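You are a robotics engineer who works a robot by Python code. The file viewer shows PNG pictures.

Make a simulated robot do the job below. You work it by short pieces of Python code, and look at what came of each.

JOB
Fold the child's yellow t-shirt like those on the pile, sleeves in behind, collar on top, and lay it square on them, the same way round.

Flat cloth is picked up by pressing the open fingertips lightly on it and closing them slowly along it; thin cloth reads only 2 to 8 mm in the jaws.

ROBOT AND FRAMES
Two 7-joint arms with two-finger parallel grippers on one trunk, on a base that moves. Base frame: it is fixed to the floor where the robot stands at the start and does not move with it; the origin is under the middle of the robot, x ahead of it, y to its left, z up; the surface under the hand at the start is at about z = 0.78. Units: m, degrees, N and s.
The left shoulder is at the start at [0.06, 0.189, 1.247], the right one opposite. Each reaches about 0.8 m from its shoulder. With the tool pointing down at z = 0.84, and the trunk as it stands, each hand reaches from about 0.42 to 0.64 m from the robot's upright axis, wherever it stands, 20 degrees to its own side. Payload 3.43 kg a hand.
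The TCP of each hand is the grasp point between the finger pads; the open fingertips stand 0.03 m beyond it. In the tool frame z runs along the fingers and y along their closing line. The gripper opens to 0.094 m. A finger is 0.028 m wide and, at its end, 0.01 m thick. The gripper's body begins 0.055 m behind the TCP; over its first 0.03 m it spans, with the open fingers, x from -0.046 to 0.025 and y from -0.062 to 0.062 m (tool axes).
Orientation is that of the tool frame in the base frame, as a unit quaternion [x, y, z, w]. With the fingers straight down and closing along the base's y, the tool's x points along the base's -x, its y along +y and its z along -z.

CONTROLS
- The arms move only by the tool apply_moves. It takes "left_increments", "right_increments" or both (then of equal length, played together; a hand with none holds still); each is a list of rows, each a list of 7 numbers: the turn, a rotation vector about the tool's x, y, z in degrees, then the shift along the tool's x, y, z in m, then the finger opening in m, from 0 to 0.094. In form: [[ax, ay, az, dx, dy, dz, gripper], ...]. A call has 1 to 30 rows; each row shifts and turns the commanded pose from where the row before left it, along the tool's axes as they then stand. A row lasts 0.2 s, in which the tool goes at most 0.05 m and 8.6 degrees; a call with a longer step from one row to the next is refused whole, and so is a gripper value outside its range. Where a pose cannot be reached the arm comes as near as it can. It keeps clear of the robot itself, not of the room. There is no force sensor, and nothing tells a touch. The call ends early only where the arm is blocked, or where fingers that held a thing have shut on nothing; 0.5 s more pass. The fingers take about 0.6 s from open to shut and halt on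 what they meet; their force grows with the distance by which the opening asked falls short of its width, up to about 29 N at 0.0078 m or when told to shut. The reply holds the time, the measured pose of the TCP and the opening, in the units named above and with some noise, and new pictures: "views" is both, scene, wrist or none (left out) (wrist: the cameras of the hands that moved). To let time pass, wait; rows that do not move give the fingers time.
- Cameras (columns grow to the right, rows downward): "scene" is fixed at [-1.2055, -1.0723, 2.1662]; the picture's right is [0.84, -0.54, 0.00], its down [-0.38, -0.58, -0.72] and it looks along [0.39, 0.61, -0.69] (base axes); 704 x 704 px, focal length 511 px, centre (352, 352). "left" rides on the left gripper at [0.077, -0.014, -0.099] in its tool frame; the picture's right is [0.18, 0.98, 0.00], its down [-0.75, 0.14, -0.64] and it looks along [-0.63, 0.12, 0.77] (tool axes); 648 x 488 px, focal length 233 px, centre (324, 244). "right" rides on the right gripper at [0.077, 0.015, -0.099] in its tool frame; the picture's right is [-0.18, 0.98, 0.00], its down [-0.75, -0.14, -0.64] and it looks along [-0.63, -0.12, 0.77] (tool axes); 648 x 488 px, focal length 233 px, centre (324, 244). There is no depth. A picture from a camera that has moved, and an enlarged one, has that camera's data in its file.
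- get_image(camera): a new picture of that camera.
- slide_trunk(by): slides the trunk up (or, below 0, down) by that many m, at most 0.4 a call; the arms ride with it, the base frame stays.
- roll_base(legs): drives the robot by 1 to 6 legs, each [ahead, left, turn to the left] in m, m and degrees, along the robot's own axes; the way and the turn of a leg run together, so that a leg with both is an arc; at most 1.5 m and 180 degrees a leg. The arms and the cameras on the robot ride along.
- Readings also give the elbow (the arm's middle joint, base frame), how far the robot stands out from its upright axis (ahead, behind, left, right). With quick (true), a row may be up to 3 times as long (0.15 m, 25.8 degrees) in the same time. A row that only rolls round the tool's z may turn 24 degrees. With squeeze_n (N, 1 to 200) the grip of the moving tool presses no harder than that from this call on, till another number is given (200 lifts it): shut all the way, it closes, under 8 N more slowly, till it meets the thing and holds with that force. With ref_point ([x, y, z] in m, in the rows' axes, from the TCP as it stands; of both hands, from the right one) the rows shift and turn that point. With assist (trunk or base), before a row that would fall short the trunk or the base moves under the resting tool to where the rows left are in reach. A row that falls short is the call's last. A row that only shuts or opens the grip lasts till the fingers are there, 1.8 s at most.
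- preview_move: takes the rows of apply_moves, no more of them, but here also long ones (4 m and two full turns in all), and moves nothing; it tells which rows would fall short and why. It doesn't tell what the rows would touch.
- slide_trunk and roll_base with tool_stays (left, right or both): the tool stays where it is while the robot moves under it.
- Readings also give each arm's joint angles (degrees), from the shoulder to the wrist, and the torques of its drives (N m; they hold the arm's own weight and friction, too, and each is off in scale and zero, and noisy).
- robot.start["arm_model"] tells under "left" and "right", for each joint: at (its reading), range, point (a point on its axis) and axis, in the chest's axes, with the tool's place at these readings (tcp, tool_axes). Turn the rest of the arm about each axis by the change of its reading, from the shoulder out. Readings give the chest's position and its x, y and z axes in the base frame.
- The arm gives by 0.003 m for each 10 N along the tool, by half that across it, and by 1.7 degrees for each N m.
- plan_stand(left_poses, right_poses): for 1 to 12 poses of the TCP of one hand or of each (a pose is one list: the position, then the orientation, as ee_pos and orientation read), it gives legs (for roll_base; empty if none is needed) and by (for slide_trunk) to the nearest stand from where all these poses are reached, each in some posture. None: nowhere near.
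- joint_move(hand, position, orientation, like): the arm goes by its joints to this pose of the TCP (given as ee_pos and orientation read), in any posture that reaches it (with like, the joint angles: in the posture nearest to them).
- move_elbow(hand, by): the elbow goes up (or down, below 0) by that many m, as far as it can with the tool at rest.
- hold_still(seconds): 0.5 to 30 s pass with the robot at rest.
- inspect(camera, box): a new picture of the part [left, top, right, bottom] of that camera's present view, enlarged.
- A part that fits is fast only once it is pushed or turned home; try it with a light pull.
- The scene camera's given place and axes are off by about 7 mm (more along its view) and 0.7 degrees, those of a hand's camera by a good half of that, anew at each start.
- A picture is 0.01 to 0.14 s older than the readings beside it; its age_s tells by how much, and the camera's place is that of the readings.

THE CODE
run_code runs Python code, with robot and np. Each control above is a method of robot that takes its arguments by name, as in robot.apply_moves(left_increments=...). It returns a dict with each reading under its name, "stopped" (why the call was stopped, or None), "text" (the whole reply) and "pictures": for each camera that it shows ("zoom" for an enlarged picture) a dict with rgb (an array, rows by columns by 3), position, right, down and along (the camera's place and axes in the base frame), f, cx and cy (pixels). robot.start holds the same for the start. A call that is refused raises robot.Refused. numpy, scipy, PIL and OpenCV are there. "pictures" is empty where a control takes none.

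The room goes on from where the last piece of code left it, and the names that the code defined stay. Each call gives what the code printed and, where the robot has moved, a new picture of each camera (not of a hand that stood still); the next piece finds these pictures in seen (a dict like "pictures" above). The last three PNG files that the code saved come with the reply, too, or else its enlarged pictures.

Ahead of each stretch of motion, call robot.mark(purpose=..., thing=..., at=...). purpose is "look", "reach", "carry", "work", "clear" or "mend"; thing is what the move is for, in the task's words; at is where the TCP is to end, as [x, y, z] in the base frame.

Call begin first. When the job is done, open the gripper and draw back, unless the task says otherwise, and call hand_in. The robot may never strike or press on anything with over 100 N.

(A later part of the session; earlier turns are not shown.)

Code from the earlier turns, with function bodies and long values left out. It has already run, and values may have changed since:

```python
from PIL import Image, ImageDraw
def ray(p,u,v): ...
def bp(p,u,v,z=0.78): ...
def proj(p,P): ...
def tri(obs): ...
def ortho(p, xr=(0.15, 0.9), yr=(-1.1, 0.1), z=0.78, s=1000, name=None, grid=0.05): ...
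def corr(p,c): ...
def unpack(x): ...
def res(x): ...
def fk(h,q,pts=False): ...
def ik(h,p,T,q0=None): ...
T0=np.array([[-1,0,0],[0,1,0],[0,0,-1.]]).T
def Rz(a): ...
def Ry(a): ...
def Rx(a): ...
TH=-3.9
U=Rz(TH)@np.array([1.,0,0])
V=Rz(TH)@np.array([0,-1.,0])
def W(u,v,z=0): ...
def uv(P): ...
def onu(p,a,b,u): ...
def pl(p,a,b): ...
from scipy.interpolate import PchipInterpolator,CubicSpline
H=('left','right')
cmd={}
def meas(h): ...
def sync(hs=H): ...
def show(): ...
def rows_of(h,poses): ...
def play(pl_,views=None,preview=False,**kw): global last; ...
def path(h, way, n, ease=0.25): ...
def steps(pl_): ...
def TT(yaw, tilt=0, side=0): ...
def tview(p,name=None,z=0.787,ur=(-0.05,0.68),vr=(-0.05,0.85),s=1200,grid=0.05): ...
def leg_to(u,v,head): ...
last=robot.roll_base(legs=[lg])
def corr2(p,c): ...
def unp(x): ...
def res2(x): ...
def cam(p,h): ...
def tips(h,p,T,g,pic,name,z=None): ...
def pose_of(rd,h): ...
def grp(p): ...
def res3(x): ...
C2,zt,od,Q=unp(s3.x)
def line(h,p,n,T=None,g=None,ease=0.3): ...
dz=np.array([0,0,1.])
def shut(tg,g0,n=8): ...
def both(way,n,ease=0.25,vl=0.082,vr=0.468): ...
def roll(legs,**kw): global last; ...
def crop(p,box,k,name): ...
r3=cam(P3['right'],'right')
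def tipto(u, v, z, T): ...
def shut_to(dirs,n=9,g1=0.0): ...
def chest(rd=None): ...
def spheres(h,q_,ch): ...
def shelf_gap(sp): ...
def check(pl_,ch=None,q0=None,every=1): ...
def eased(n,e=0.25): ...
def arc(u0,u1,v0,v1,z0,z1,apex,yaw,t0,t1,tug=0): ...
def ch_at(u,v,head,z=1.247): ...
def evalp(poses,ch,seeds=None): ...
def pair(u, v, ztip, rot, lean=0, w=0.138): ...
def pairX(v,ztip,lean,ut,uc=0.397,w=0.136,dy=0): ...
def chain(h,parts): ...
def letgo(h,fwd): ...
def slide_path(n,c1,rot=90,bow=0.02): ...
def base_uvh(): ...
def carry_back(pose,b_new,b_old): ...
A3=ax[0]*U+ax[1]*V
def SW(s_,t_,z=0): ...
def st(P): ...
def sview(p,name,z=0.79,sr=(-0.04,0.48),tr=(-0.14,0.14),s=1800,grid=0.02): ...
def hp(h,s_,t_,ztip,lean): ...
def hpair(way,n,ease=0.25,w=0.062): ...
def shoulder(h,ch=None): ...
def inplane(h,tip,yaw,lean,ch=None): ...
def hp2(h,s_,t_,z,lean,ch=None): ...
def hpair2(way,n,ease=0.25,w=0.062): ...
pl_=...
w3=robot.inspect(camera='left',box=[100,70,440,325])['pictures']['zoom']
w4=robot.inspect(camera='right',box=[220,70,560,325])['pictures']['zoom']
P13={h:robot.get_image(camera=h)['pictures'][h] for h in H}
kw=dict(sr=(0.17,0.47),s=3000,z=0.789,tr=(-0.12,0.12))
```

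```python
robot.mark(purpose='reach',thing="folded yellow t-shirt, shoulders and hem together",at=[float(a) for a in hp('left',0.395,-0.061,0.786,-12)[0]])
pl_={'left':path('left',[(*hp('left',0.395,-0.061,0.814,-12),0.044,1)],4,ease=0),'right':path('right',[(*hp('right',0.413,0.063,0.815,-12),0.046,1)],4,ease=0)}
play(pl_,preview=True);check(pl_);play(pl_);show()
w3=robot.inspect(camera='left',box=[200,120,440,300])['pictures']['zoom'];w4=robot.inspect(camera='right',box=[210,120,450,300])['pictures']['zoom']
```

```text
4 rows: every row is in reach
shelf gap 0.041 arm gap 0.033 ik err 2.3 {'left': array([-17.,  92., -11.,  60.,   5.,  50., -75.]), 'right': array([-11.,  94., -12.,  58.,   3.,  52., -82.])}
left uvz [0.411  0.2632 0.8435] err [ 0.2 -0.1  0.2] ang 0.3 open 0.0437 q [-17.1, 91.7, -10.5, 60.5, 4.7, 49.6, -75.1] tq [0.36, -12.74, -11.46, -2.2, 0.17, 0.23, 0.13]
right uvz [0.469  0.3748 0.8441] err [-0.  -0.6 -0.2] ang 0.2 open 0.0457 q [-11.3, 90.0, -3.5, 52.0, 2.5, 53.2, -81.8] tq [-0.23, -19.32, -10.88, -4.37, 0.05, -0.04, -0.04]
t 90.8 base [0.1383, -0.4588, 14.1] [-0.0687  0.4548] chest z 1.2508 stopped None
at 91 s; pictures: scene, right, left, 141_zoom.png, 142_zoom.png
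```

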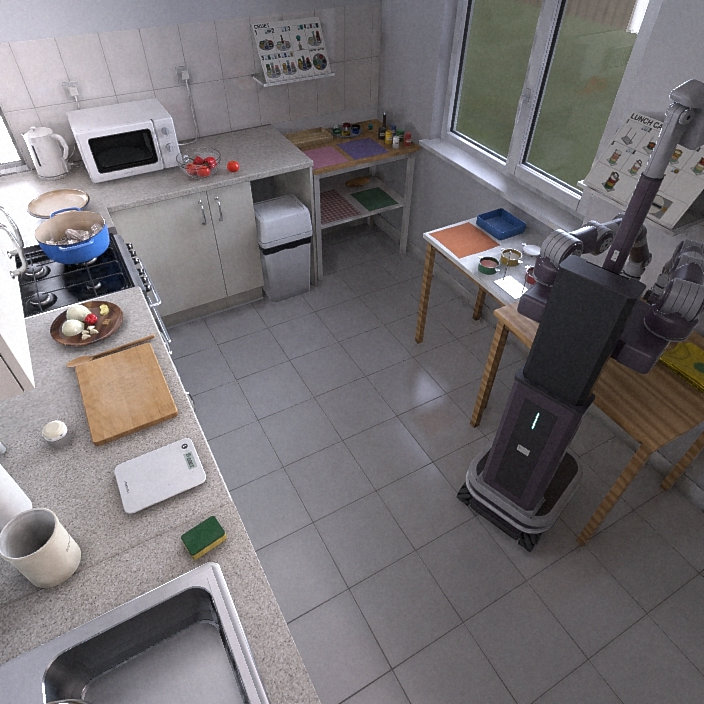

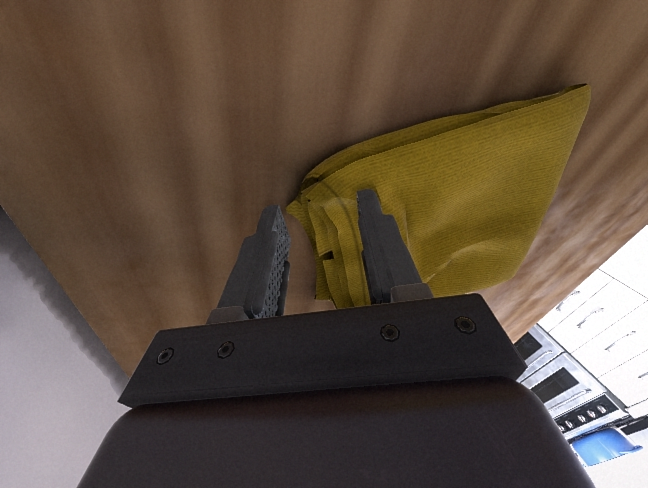

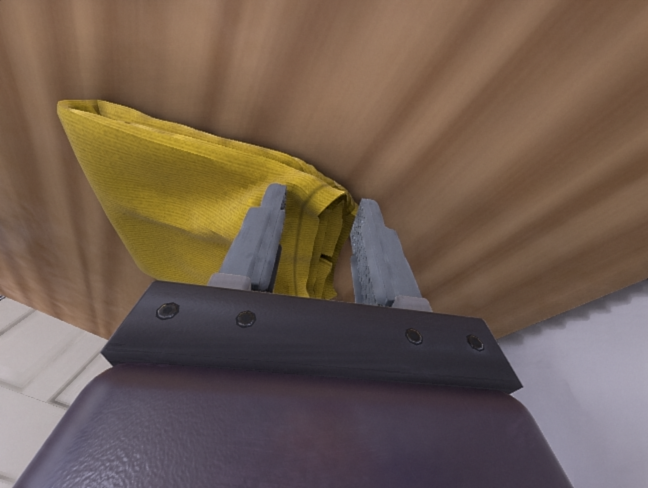

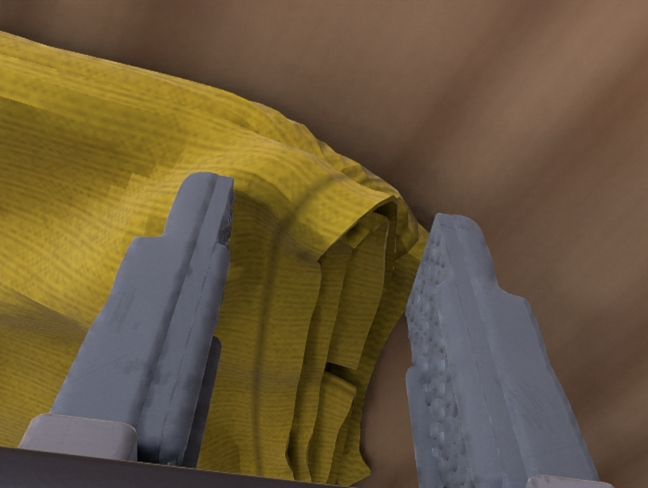

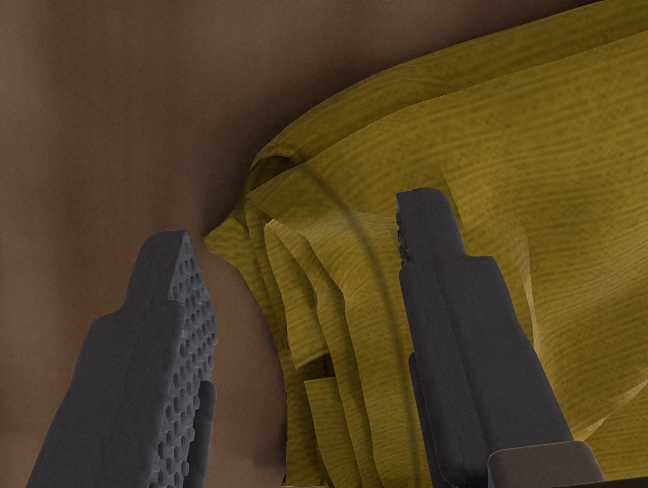

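```python
pl_={'left':path('left',[(*hp('left',0.395,-0.061,0.782,-12),0.044,1)],4),'right':path('right',[(*hp('right',0.412,0.063,0.7845,-12),0.046,1)],4)}
play(pl_,preview=True);play(pl_);show()
w3=robot.inspect(camera='left',box=[200,120,440,300])['pictures']['zoom'];w4=robot.inspect(camera='right',box=[210,120,450,300])['pictures']['zoom']
```

```text
4 rows: every row is in reach
left uvz [0.4103 0.2634 0.8143] err [-0.5 -0.2  3. ] ang 0.3 open 0.0437 q [-17.0, 98.3, -10.8, 52.6, 4.6, 51.1, -75.0] tq [0.21, -10.29, -9.19, -1.73, 0.3, 0.28, 0.09]
right uvz [0.4682 0.3748 0.8184] err [ 0.1 -0.3  4.6] ang 0.4 open 0.045 q [-11.4, 96.3, -4.5, 45.4, 2.3, 54.3, -81.4] tq [0.1, -14.48, -9.16, -3.61, 0.04, -0.58, -0.01]
t 92.0 base [0.1382, -0.4588, 14.1] [-0.0688  0.4548] chest z 1.2512 stopped None
at 92 s; pictures: scene, right, left, 146_zoom.png, 147_zoom.png
```

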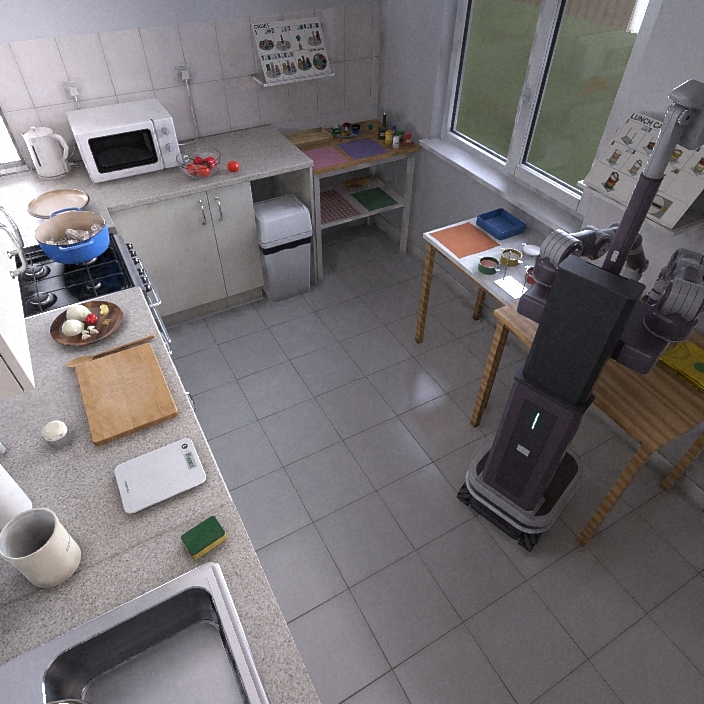

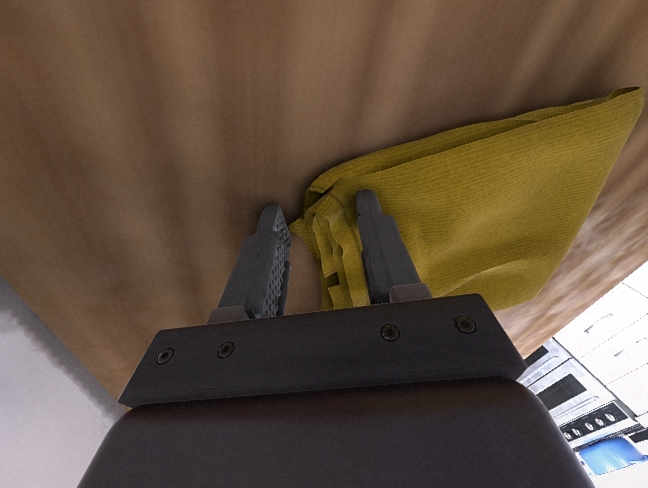

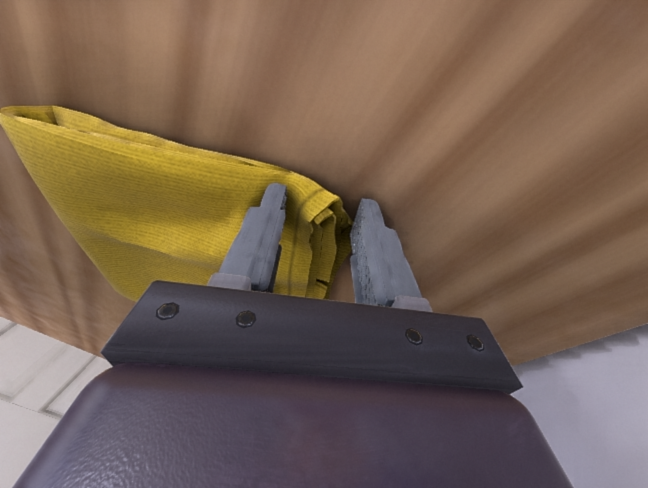

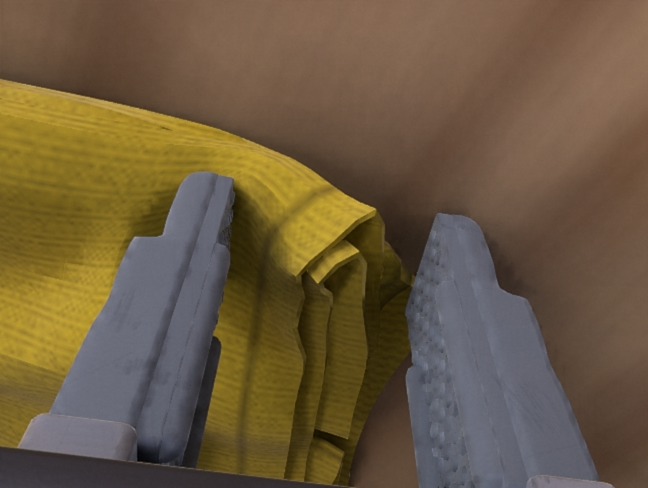

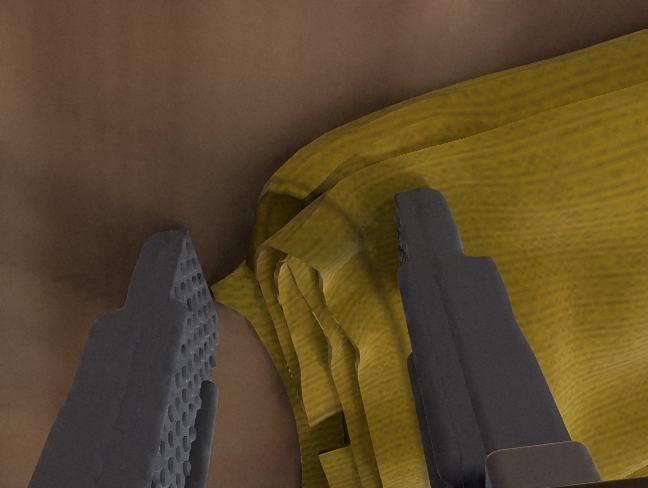

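```python
play(shut_to({'left':-0.015*A3+0.002*dz,'right':-0.016*A3+0.0032*dz},10));show()
w3=robot.inspect(camera='left',box=[220,130,420,280])['pictures']['zoom'];w4=robot.inspect(camera='right',box=[220,130,420,280])['pictures']['zoom']
```

```text
left uvz [0.3983 0.2677 0.8162] err [1.6 0.3 2.9] ang 0.3 open 0.0079 q [-17.4, 93.8, -8.8, 59.8, 5.5, 46.3, -75.7] tq [0.59, -9.91, -7.96, -0.93, 0.0, 0.37, 0.12]
right uvz [0.4545 0.3798 0.8187] err [ 1.5 -0.   1.7] ang 0.2 open 0.0067 q [-11.5, 91.3, -1.5, 52.6, 3.0, 49.5, -82.0] tq [0.34, -16.0, -8.73, -2.87, -0.05, 0.13, -0.07]
t 97.4 base [0.1383, -0.4588, 14.1] [-0.0687  0.4548] chest z 1.2508 stopped None
at 98 s; pictures: scene, right, left, 150_zoom.png, 151_zoom.png
```

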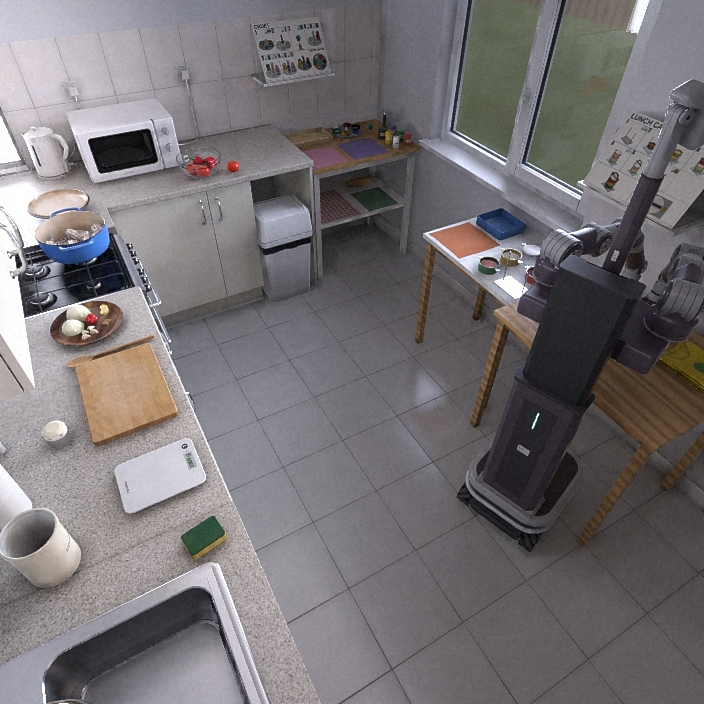

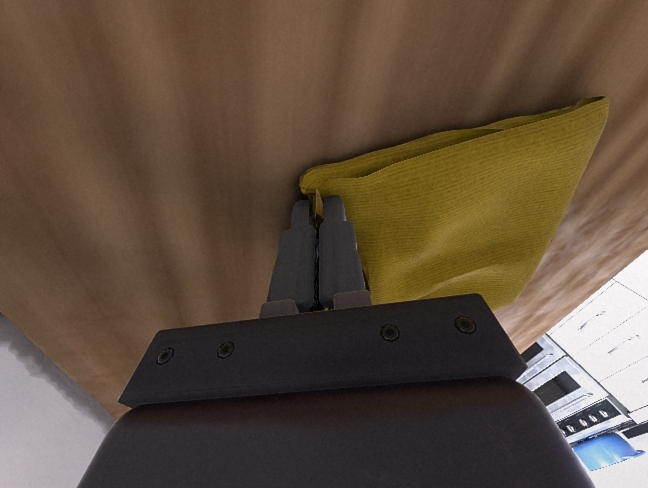

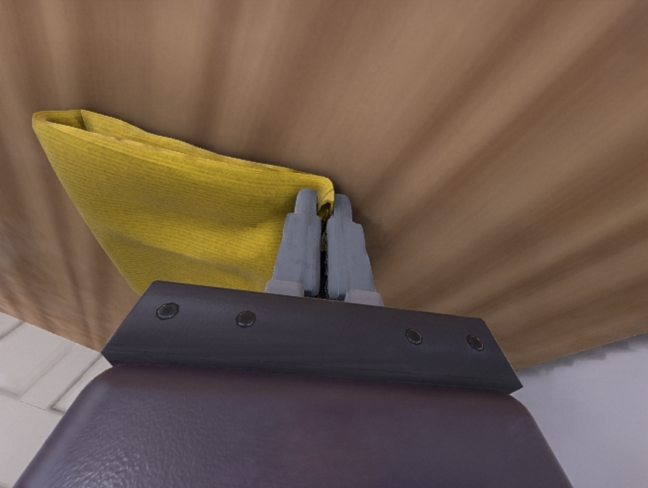

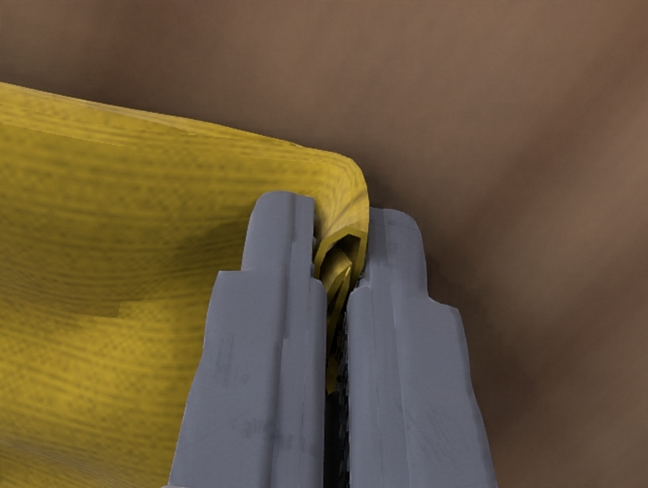

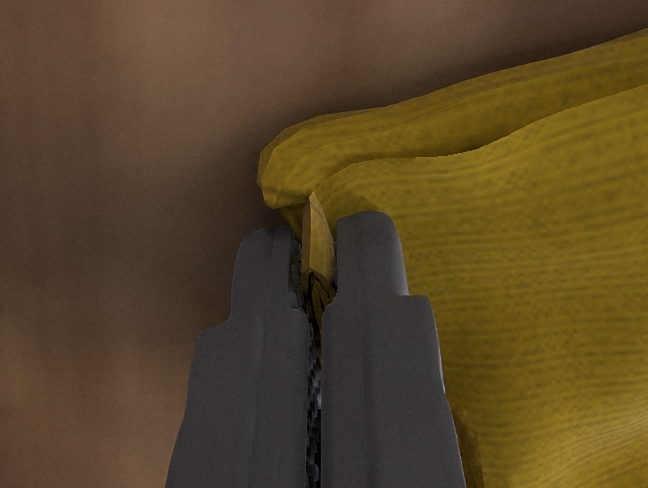

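```python
def lay_pose(h,u,v,ztip,lu,lv,dyaw=0):
    # fingers lean lu toward the wall and lv toward the pile's fold end
    T=Rz(TH)@Ry(-lu)@Rx(-lv)@Rz((-180 if h=='left' else 0)+dyaw)@T0
    return W(u,v,ztip)-0.03*T[:,2],T
print(lay_pose('left',0,0,0,0,20)[1][:,2]@V)
for b in[(-0.06,0.41,-45),(-0.05,0.41,-35),(-0.04,0.42,-40),(-0.06,0.41,-55)]:
    print(b);qs={'left':[-5,60,10,70,0,25,-135],'right':[-25,70,5,60,0,35,15]}
    for v,z,lu,lv in((0.755,1.045,14,16),(0.70,1.0,12,14),(0.63,0.945,8,12),(0.575,0.85,3,10)):
        ps={'left':lay_pose('left',0.489,v,z,lu,lv),'right':lay_pose('right',0.365,v,z,lu,lv)}
        e,g,sg_,qs=evalp(ps,ch_at(*b,1.251),qs);print('  v%.2f e%.0f arm %.3f shelf %.3f'%(v,e,g,sg_),np.round(qs['left']),np.round(qs['right']))
print('column foot',[bp(r3,a,b_,0.22) for a,b_ in[(418,56),(414,136)]])
```

```text
0.34202014332566866
(-0.06, 0.41, -45)
  v0.76 e0 arm 0.026 shelf 0.180 [  -5.   47.    8.   77.    0.   27. -132.] [-32.  44.   9.  82. -26.  30.  10.]
  v0.70 e0 arm 0.029 shelf 0.161 [  -0.   46.   13.   83.    5.   20. -140.] [-38.  48.  11.  81. -26.  29.  16.]
  v0.63 e0 arm 0.031 shelf 0.129 [   7.   45.   21.   85.   17.   15. -159.] [-45.  57.  11.  75. -23.  31.  21.]
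  v0.57 e0 arm 0.031 shelf 0.097 [  14.   47.   48.   59.   21.   19. -169.] [-51.  76.   7.  60. -17.  36.  20.]
(-0.05, 0.41, -35)
  v0.76 e0 arm 0.024 shelf 0.173 [ -16.   54.    5.   68.   -1.   32. -130.] [-22.  36.  13.  93. -32.  24.  18.]
  v0.70 e0 arm 0.027 shelf 0.155 [ -12.   51.   10.   76.    2.   24. -137.] [-29.  41.  16.  91. -34.  23.  26.]
  v0.63 e0 arm 0.030 shelf 0.123 [  -5.   51.   16.   81.   13.   19. -152.] [-37.  49.  16.  85. -30.  25.  30.]
  v0.57 e0 arm 0.028 shelf 0.090 [   1.   61.   22.   73.   22.   18. -168.] [-43.  68.  13.  72. -22.  28.  28.]
(-0.04, 0.42, -40)
  v0.76 e0 arm 0.027 shelf 0.173 [ -11.   47.    9.   78.   -1.   26. -130.] [-28.  38.  11.  93. -32.  25.  18.]
  v0.70 e0 arm 0.029 shelf 0.156 [  -7.   45.   13.   84.    3.   19. -138.] [-34.  42.  14.  91. -33.  24.  25.]
  v0.63 e0 arm 0.031 shelf 0.125 [   1.   44.   22.   86.   17.   14. -158.] [-43.  51.  14.  85. -29.  26.  29.]
  v0.57 e0 arm 0.030 shelf 0.093 [   8.   47.   48.   61.   23.   18. -169.] [-48.  69.  11.  70. -21.  29.  27.]
(-0.06, 0.41, -55)
  v0.76 e0 arm 0.028 shelf 0.186 [   7.   41.   11.   86.    1.   21. -135.] [-41.  51.   5.  73. -21.  35.   4.]
  v0.70 e0 arm 0.029 shelf 0.168 [  12.   40.   17.   91.    8.   15. -146.] [-46.  55.   7.  73. -22.  34.  10.]
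  v0.63 e0 arm 0.031 shelf 0.136 [  20.   37.   31.   87.   25.   12. -169.] [-53.  63.   7.  67. -20.  37.  14.]
  v0.57 e0 arm 0.029 shelf 0.108 [  27.   35.   74.   42.   19.   23. -169.] [-58.  83.   2.  50. -15.  43.  14.]
column foot [array([-0.1151, -0.458 ,  0.22  ]), array([-0.0984, -0.187 ,  0.22  ])]
at 98 s; pictures: none, as the robot has not moved
```

```python
robot.mark(purpose='carry',thing="folded yellow t-shirt, onto the pile",at=[float(a) for a in W(0.489,0.575,0.88)])
LF={'left':path('left',[(*hp('left',0.358,-0.061,0.845,-7),0,0.24),(*hp('left',0.30,-0.061,0.93,-2),0,0.6),(*hp('left',0.262,-0.061,1.04,0),0,1)],15),
    'right':path('right',[(*hp('right',0.372,0.063,0.847,-7),0,0.24),(*hp('right',0.311,0.063,0.932,-2),0,0.6),(*hp('right',0.271,0.063,1.042,0),0,1)],15)}
steps(LF);check(LF);play(LF,preview=True)
play({h:LF[h][:6] for h in H});show()
w3=robot.inspect(camera='left',box=[150,70,450,296])['pictures']['zoom'];w4=robot.inspect(camera='right',box=[210,70,510,296])['pictures']['zoom']
```

```text
left max turn 1.7 max step 0.024
right max turn 1.7 max step 0.025
shelf gap 0.038 arm gap 0.032 ik err 0.0 {'left': array([-27.,  34.,  -3., 123.,  -0.,  26., -62.]), 'right': array([-17.,  26.,   9., 119.,   0.,  26., -75.])}
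15 rows: every row is in reach
left uvz [0.3531 0.2836 0.9074] err [ 0.7  0.1 -0. ] ang 0.3 open 0.007 q [-20.6, 66.1, -1.3, 93.4, 3.9, 26.6, -71.8] tq [0.95, -11.25, -10.0, -1.57, 0.17, 0.28, 0.12]
right uvz [0.4066 0.3962 0.9095] err [1.1 0.3 0.3] ang 0.2 open 0.0061 q [-13.4, 60.4, 9.6, 87.1, 2.1, 27.8, -79.7] tq [0.6, -16.1, -10.29, -3.2, 0.02, 0.01, -0.05]
t 99.5 base [0.1383, -0.4588, 14.1] [-0.0687  0.4548] chest z 1.2508 stopped None
at 100 s; pictures: scene, right, left, 155_zoom.png, 156_zoom.png
```

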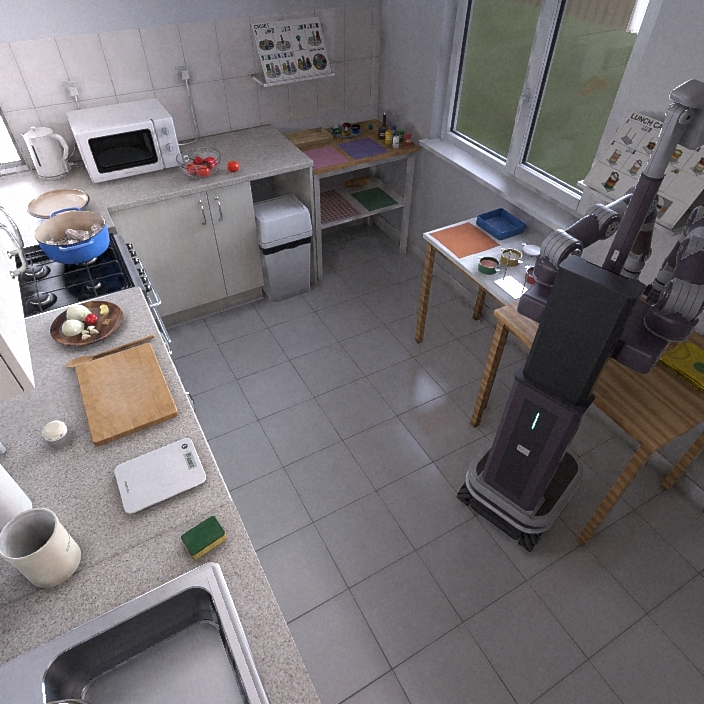

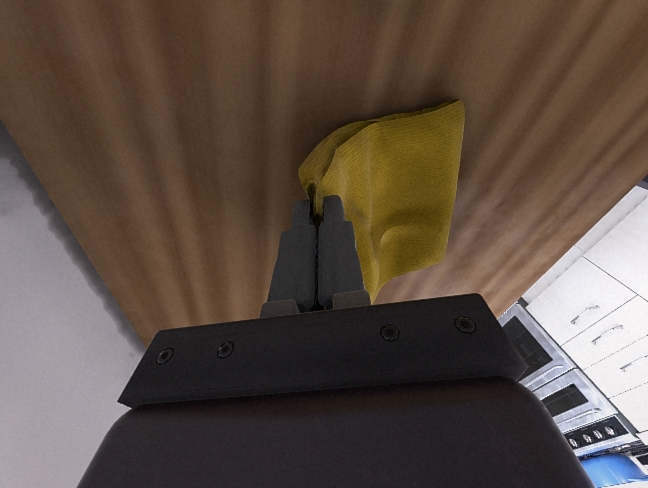

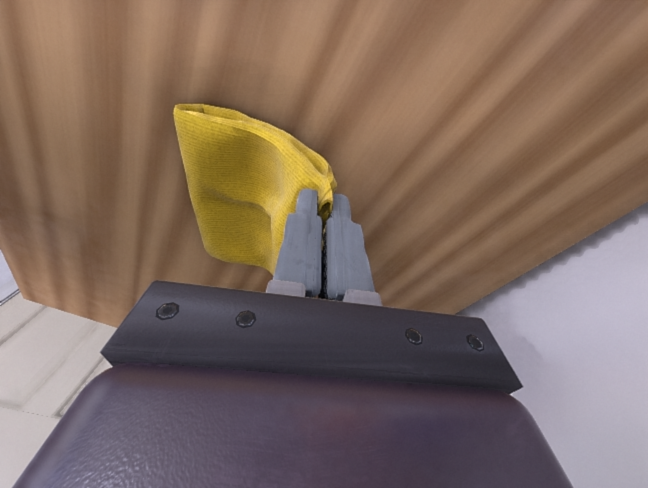

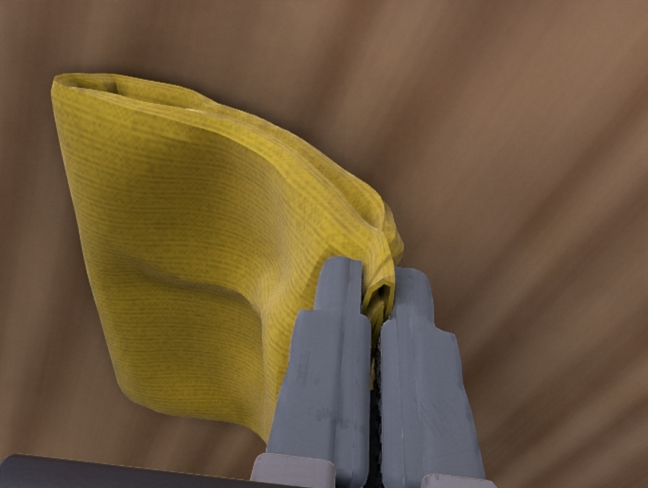

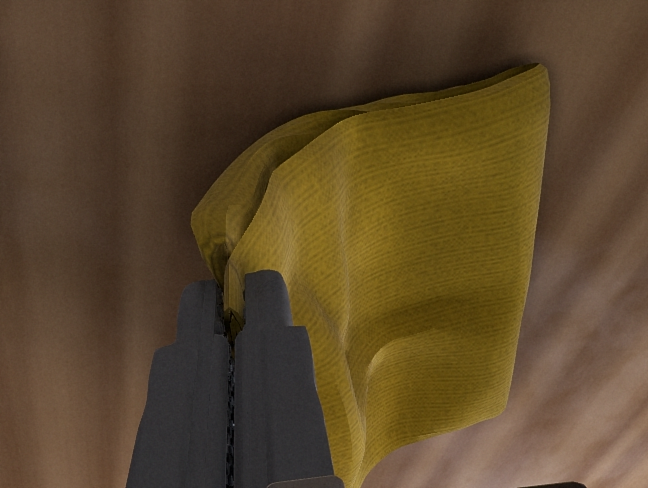

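```python
play({h:LF[h][6:] for h in H},views='wrist');show();P14=dict(last['pictures'])
print(last['left_opening'],last['right_opening'])
if min(last['left_opening'],last['right_opening'])>0.0052:
    roll([leg_to(-0.06,0.41,-42+TH)]);show();print(last['text'].splitlines()[-1])
a=robot.inspect(camera='scene',box=[560,250,704,414])
```

```text
left uvz [0.2793 0.3094 1.0703] err [-0.2 -0.1  0.3] ang 0.3 open 0.007 q [-26.5, 31.6, 1.6, 120.6, -0.4, 26.4, -61.9] tq [0.36, -8.73, -8.68, -1.69, 0.01, 0.03, 0.13]
right uvz [0.3296 0.4235 1.0725] err [ 0.5 -0.1  0.5] ang 0.2 open 0.0061 q [-16.9, 26.5, 8.6, 119.0, 0.0, 26.1, -74.3] tq [0.55, -11.78, -8.38, -3.17, -0.08, -0.14, -0.07]
t 101.8 base [0.1383, -0.4588, 14.1] [-0.0687  0.4548] chest z 1.2539 stopped None
0.007 0.0061
left uvz [0.2435 0.6378 1.0706] err [0. 0. 0.] ang 0.0 open 0.0068 q [-26.2, 31.5, 1.6, 120.6, 0.3, 26.2, -62.8] tq [0.78, -8.37, -8.82, -1.89, 0.1, 0.08, 0.08]
right uvz [0.1695 0.7382 1.0723] err [0. 0. 0.] ang 0.0 open 0.0059 q [-16.9, 26.5, 8.6, 119.0, 0.0, 26.0, -74.4] tq [0.29, -10.79, -8.68, -3.75, -0.1, -0.15, 0.03]
t 104.8 base [0.1525, -0.4162, -45.8] [-0.0575  0.4114] chest z 1.254 stopped None
chest axes: [[0.6973, -0.7168, -0.0015], [0.7168, 0.6973, 0.0006], [0.0006, -0.0015, 1.0]]
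at 105 s; pictures: scene, right, left, 160_zoom.png
```

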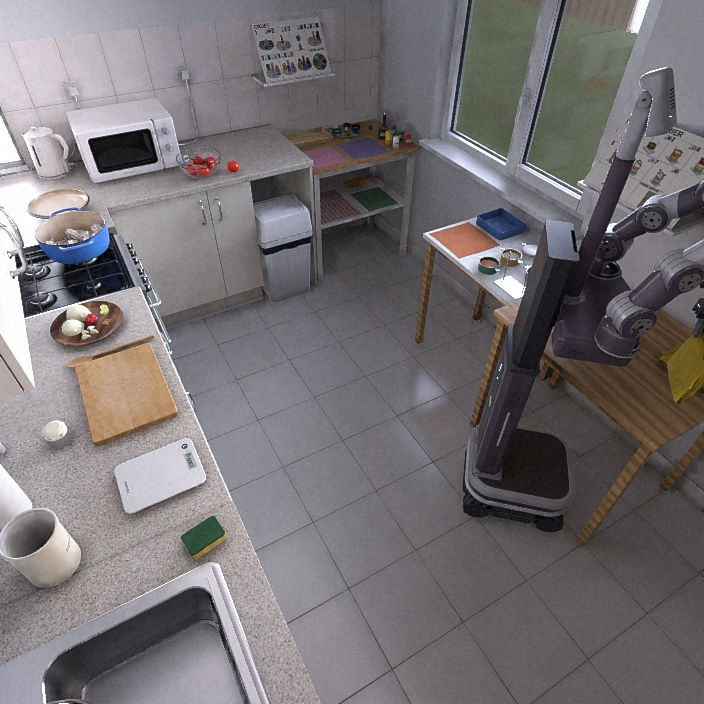

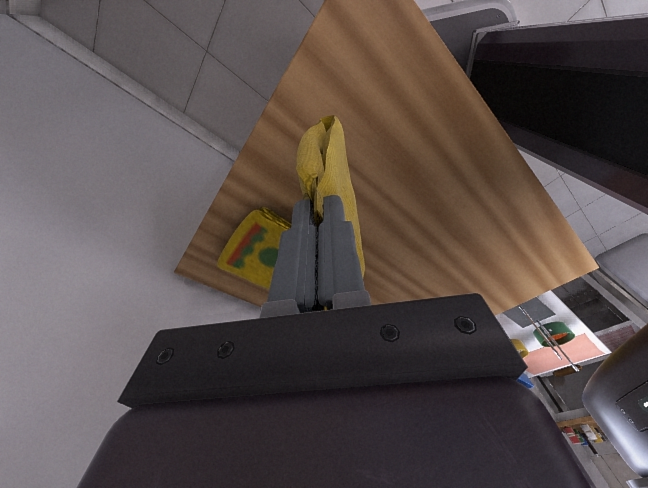

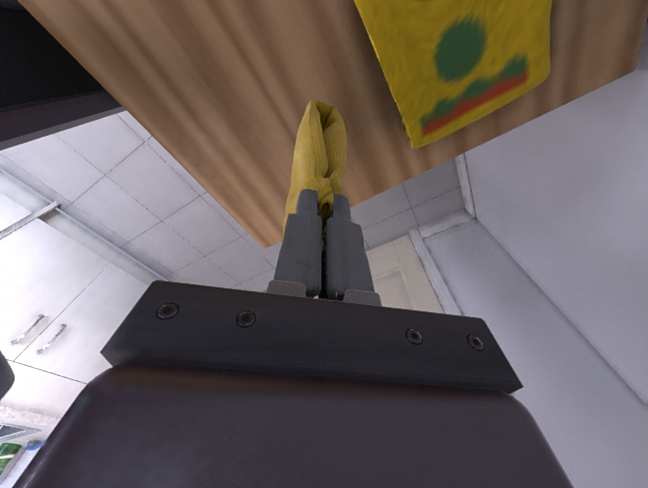

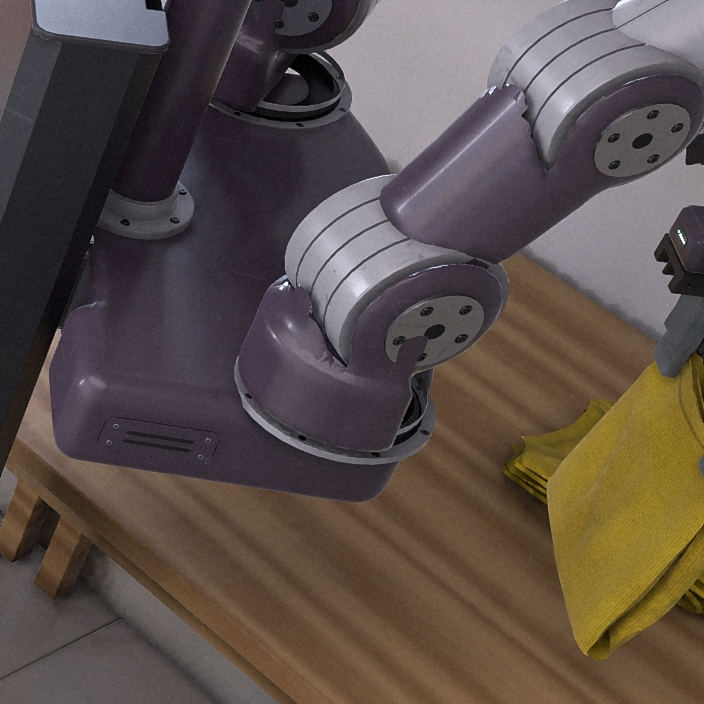

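```python
P15=dict(seen);sc=corr2(a['pictures']['zoom'],C2['s'])
k1=robot.inspect(camera='left',box=[340,0,570,172])['pictures']['zoom'];k2=robot.inspect(camera='right',box=[190,190,330,300])['pictures']['zoom']
kw=dict(ur=(0.29,0.56),vr=(0.52,0.80),s=2500,z=0.82,grid=0.02)
tview(cam(k1,'left'),'o1.png',**kw);tview(cam(k2,'right'),'o2.png',**kw)
print('bottom left corner',uv(tri([(sc,548,487),(cam(P15['left'],'left'),310,102)])[0]),tri([(sc,548,487),(cam(P15['left'],'left'),310,102)])[1])
print('bottom right corner',uv(tri([(sc,595,657),(cam(P15['right'],'right'),333,116)])[0]),tri([(sc,595,657),(cam(P15['right'],'right'),333,116)])[1])
for h in H:print(h,uv(meas(h)[0]+0.03*meas(h)[1][:,2]))
```

```text
bottom left corner [0.2483 0.6047 0.8823] [np.float64(0.0034974515392248583), np.float64(0.0034974515392246566)]
bottom right corner [0.1441 0.7385 0.8621] [np.float64(0.001178671890524175), np.float64(0.0011786718905242616)]
left [0.2434 0.6378 1.0406]
right [0.1694 0.7382 1.0423]
at 108 s; pictures: o1.png, o2.png
```

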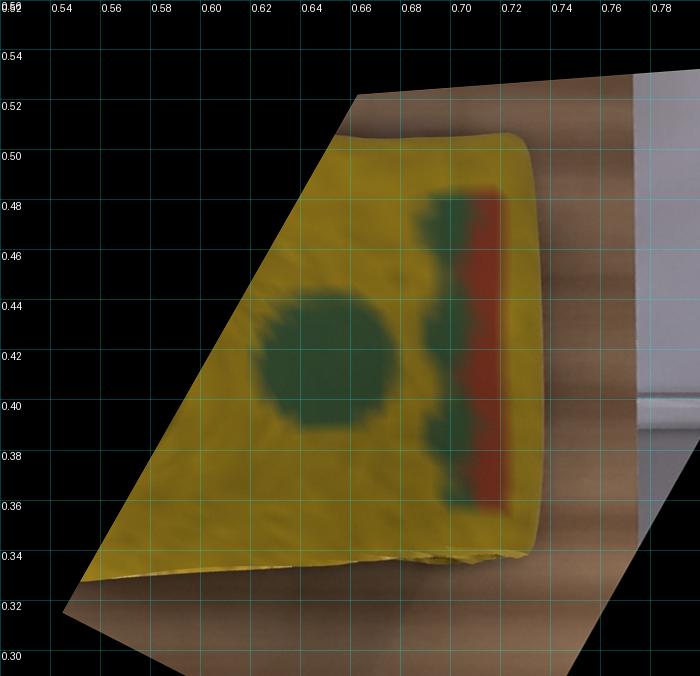

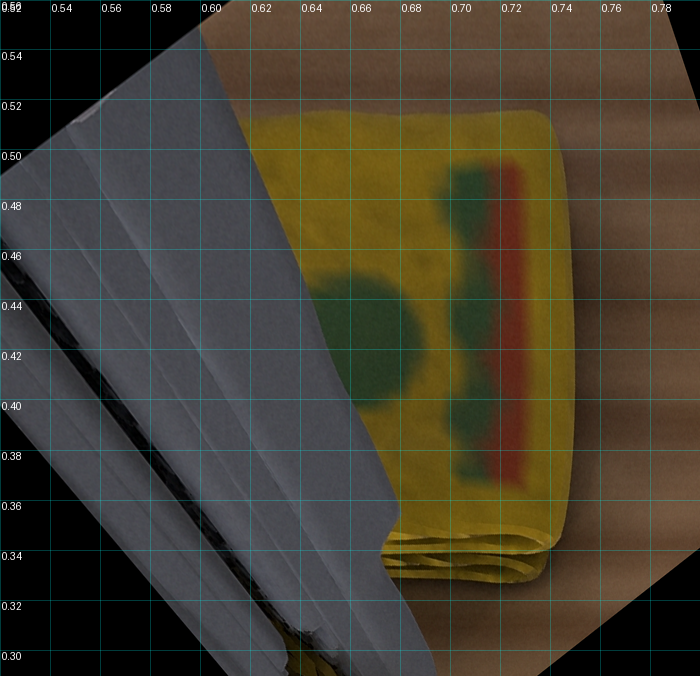

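```python
OFF={'left':np.zeros(3),'right':0.009*U+0.011*V+0.002*dz}
tip0={h:meas(h)[0]+0.03*meas(h)[1][:,2]-OFF[h] for h in H}
c0=uv((tip0['left']+tip0['right'])/2);d0=uv(tip0['right'])-uv(tip0['left']);w0=np.linalg.norm(d0[:2]);rot0=np.degrees(np.arctan2(d0[0],d0[1]));print(c0,w0,rot0)
yaw0={h:np.degrees(np.arctan2(-(Rz(-TH)@cmd[h][1])[1,0],-(Rz(-TH)@cmd[h][1])[0,0])) for h in H};print(yaw0)
def carry(u,v,z,rot,lu,lv,w,k=1):
    out={}
    for h,sg in(('left',1),('right',-1)):
        yaw=rot-90*sg+(1-k)*(yaw0[h]-(rot0-90*sg))
        T=Rz(TH)@Ry(-lu)@Rx(-lv)@Rz(yaw)@T0
        out[h]=(W(u,v,z)+Rz(TH+rot)@np.array([0,sg*w/2,0])+OFF[h]-0.03*T[:,2],T,0.0)
    return out
def seq(keys,n,ease=0.25):
    ks=np.array(keys,float);f=PchipInterpolator(ks[:,0],ks[:,1:]);ps=[carry(*f(x)) for x in np.minimum(eased(n,ease),1)]
    return {h:[p[h] for p in ps] for h in H}
K1=[1,0.424,0.745,1.027,-89,13,15,0.124,1]
pl_=seq([[0,*c0,rot0,0,0,w0,0],[0.5,0.33,0.715,1.04,-64,7,7,0.123,0.5],K1],14,0.35)
steps(pl_);check(pl_);play(pl_,preview=True)
```

```text
[0.2019 0.6825 1.0405] 0.12199659408669863 -42.899462422886955
{'left': np.float64(-130.56046645751758), 'right': np.float64(49.28959158244574)}
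left max turn 5.5 max step 0.028
right max turn 5.5 max step 0.021
shelf gap 0.177 arm gap 0.021 ik err 0.0 {'left': array([  -7.,   56.,   -6.,   85.,    1.,   25., -132.]), 'right': array([-29.,  48.,   5.,  86., -26.,  28.,  10.])}
14 rows: every row is in reach
at 111 s; pictures: scene
```

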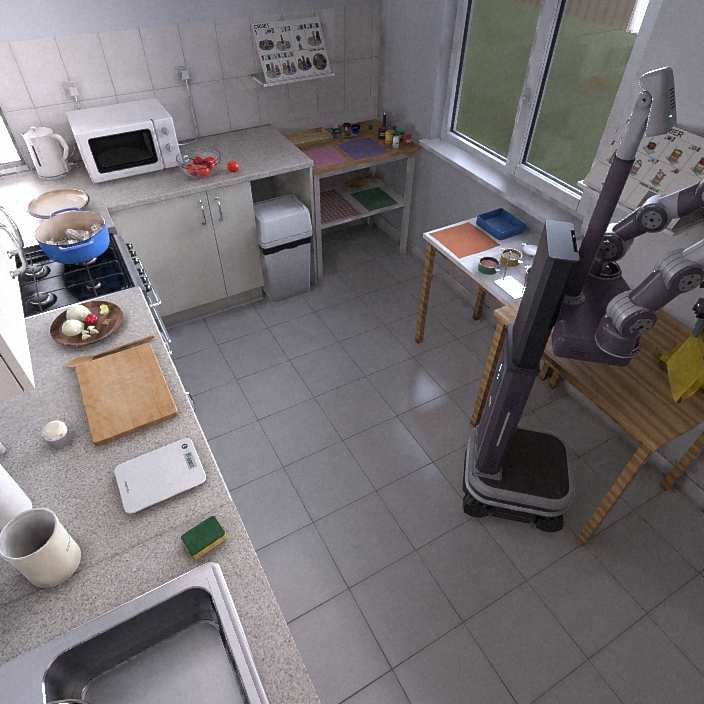

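```python
play(pl_);show()
k1=robot.inspect(camera='left',box=[130,30,470,286])['pictures']['zoom'];k2=robot.inspect(camera='right',box=[200,50,540,306])['pictures']['zoom']
```

```text
left uvz [0.4799 0.7364 1.055 ] err [ 0.4 -0.2 -0.2] ang 0.2 open 0.0068 q [-7.3, 53.9, -3.8, 84.7, 0.8, 25.1, -132.3] tq [1.06, -12.49, -12.0, -3.35, 0.12, -0.57, 0.07]
right uvz [0.3652 0.7481 1.058 ] err [0.8 1.2 0.8] ang 0.2 open 0.0049 q [-29.4, 46.0, 5.6, 86.1, -25.4, 28.7, 9.0] tq [0.12, -17.1, -11.44, -4.53, -0.03, -0.24, -0.03]
t 117.6 base [0.1525, -0.4162, -45.7] [-0.0575  0.4114] chest z 1.2471 stopped None
at 118 s; pictures: scene, right, left, 167_zoom.png, 168_zoom.png
```

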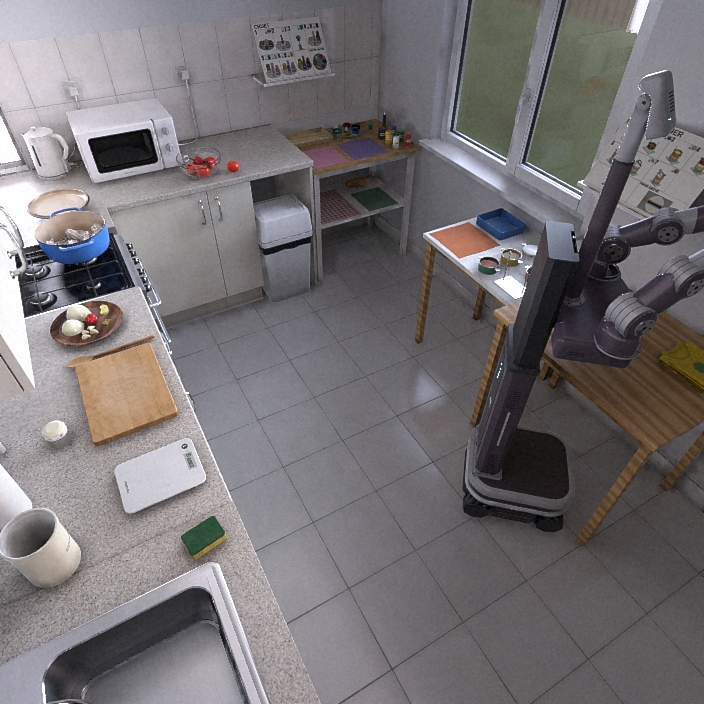

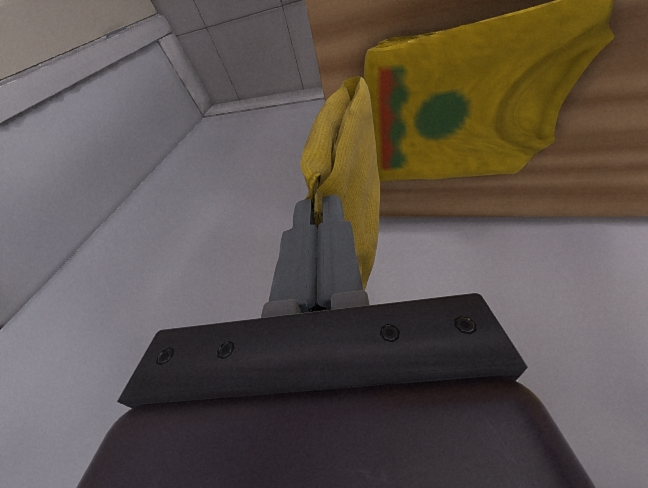

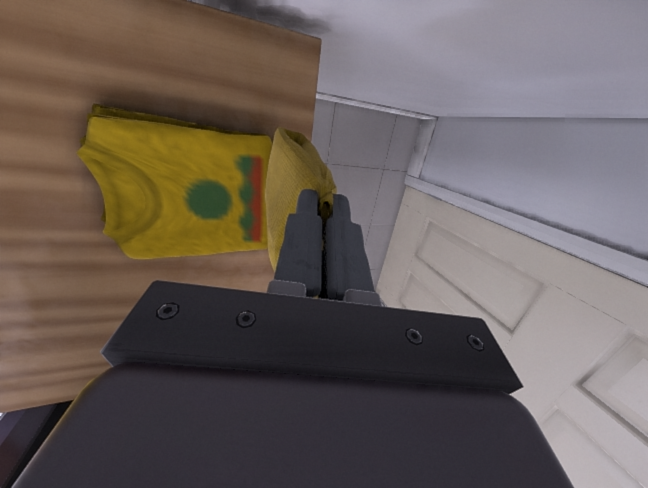

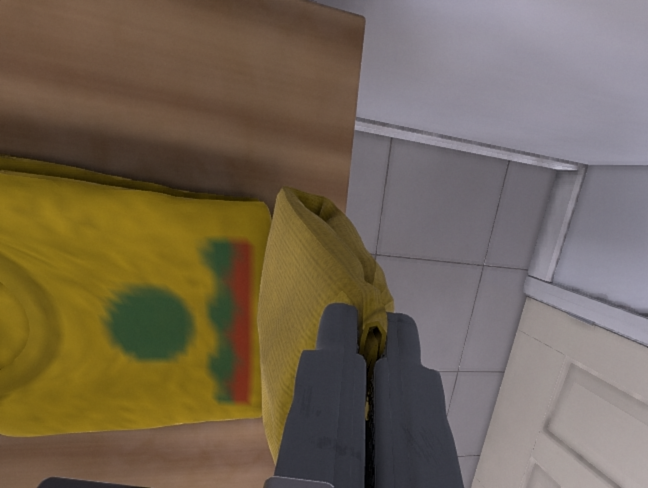

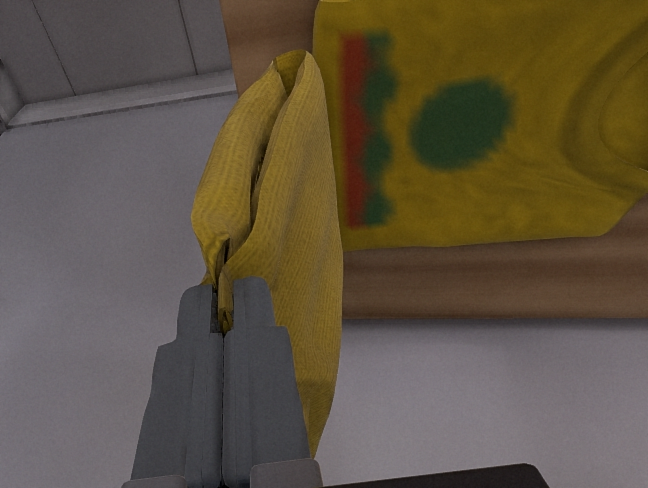

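```python
P16=dict(seen);cl,cr=cam(P16['left'],'left'),cam(P16['right'],'right')
for z in(0.84,0.85):
    print(z,'far corner',uv(bp(cl,277,128,z)),uv(bp(cl,300,131,z)),'near corner',uv(bp(cr,362,77,z)),uv(bp(cr,346,81,z)))
print('pile L',[uv(bp(cl,a_,b_,0.819))[:2] for a_,b_ in[(268,136),(93,116),(79,150),(130,258),(106,233),(262,249)]])
print('pile R',[uv(bp(cr,a_,b_,0.819))[:2] for a_,b_ in[(368,50),(382,179),(517,173),(554,142),(614,37)]])
```

```text
0.84 far corner [0.5197 0.7367 0.84  ] [0.5201 0.7655 0.84  ] near corner [0.3645 0.7482 0.84  ] [0.3657 0.7656 0.84  ]
0.85 far corner [0.5201 0.7354 0.85  ] [0.5205 0.7634 0.85  ] near corner [0.3612 0.7469 0.85  ] [0.3623 0.7637 0.85  ]
pile L [array([0.5078, 0.7281]), array([0.5042, 0.5453]), array([0.4675, 0.5243]), array([0.3261, 0.544 ]), array([0.3652, 0.5256]), array([0.3369, 0.7245])]
pile R [array([0.348 , 0.7427]), array([0.5158, 0.7317]), array([0.5161, 0.5515]), array([0.4727, 0.5299]), array([0.374 , 0.5315])]
at 118 s; pictures: none, as the robot has not moved
```

```python
pl_=seq([[0,0.424,0.745,1.027,-89,13,15,0.124,1],[0.17,0.412,0.728,1.006,-89,11,14,0.124,1],[0.48,0.413,0.653,0.975,-89,8,12,0.124,1],[0.76,0.417,0.588,0.907,-89,5,10,0.124,1],[1,0.418,0.560,0.845,-89,3,9,0.124,1]],18,0.25)
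t=robot.preview_move(**{h+'_increments':rows_of(h,pl_[h]) for h in H})['text'];print(t)
if t.startswith('every row is in reach'):
    play(pl_);show()
    a=robot.inspect(camera='scene',box=[624,300,704,400])
```

```text
every row is in reach
left uvz [0.4791 0.5543 0.8747] err [ 0.6 -0.1  0.1] ang 0.4 open 0.0068 q [11.2, 50.4, 37.2, 71.7, 26.1, 14.7, -173.7] tq [0.45, -10.46, -10.9, -1.98, 0.11, -0.32, 0.13]
right uvz [0.3638 0.5665 0.8773] err [0.4 0.9 0.7] ang 0.2 open 0.0049 q [-48.7, 79.1, -6.6, 75.1, -18.0, 31.5, 21.3] tq [0.39, -17.25, -10.22, -3.77, -0.01, 0.07, 0.0]
t 122.4 base [0.1525, -0.4162, -45.7] [-0.0575  0.4114] chest z 1.2457 stopped None
at 122 s; pictures: scene, right, left, 172_zoom.png
```

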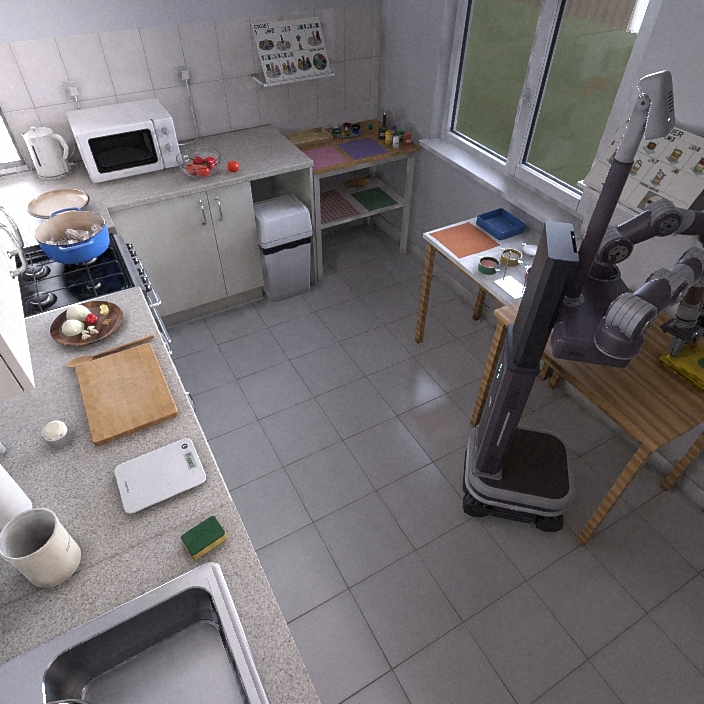

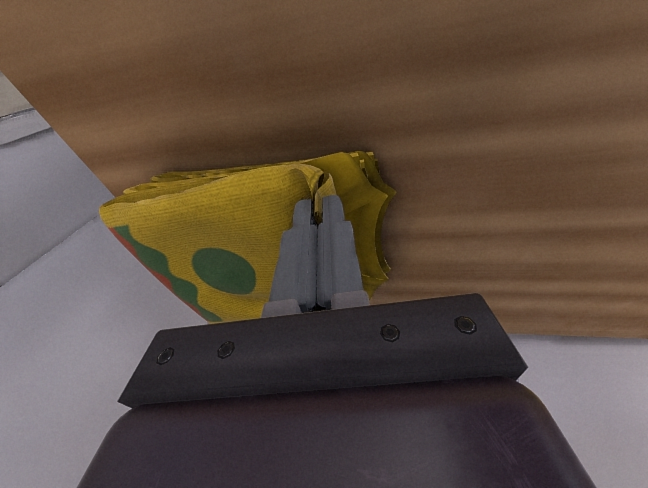

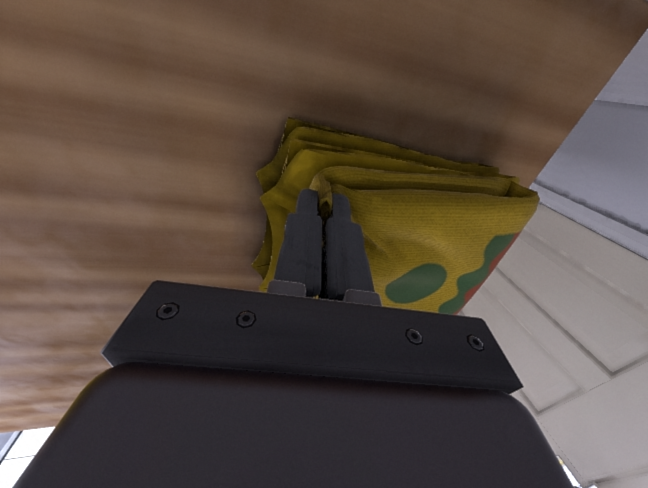

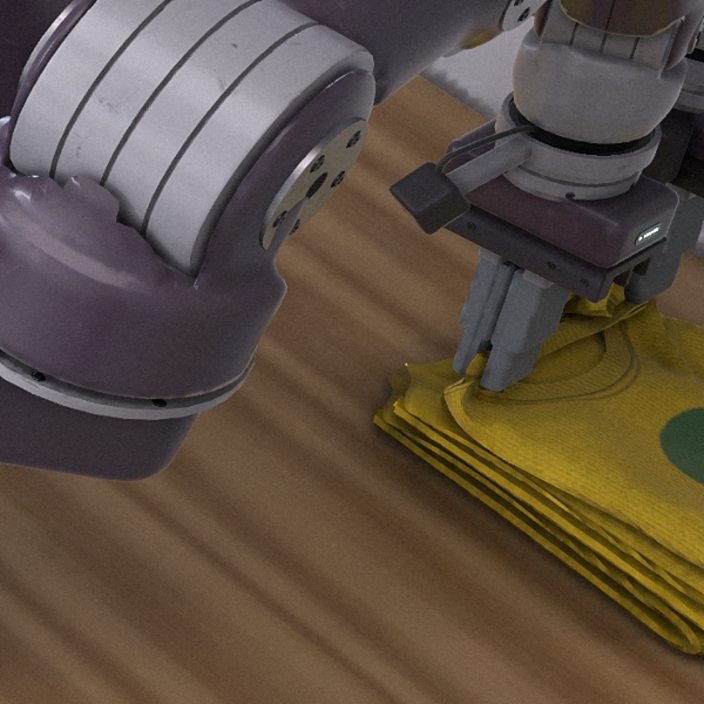

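```python
P17=dict(seen);cl,cr=cam(P17['left'],'left'),cam(P17['right'],'right')
k1=robot.inspect(camera='left',box=[240,100,550,333])['pictures']['zoom'];k2=robot.inspect(camera='right',box=[90,110,410,350])['pictures']['zoom']
Image.fromarray(k1['rgb']).resize((1296,976),Image.LANCZOS).save('o1.png');Image.fromarray(k2['rgb']).resize((1296,976),Image.LANCZOS).save('o2.png')
kw=dict(ur=(0.30,0.55),vr=(0.49,0.80),s=2000,z=0.836,grid=0.02)
I1=tview(cl,None,**kw);I2=tview(cr,None,**kw);I=Image.new('RGB',(I1.width*2,I1.height));I.paste(I1,(0,0));I.paste(I2,(I1.width,0));I.save('o3.png')
```

```text
at 124 s; pictures: o1.png, o2.png, o3.png
```

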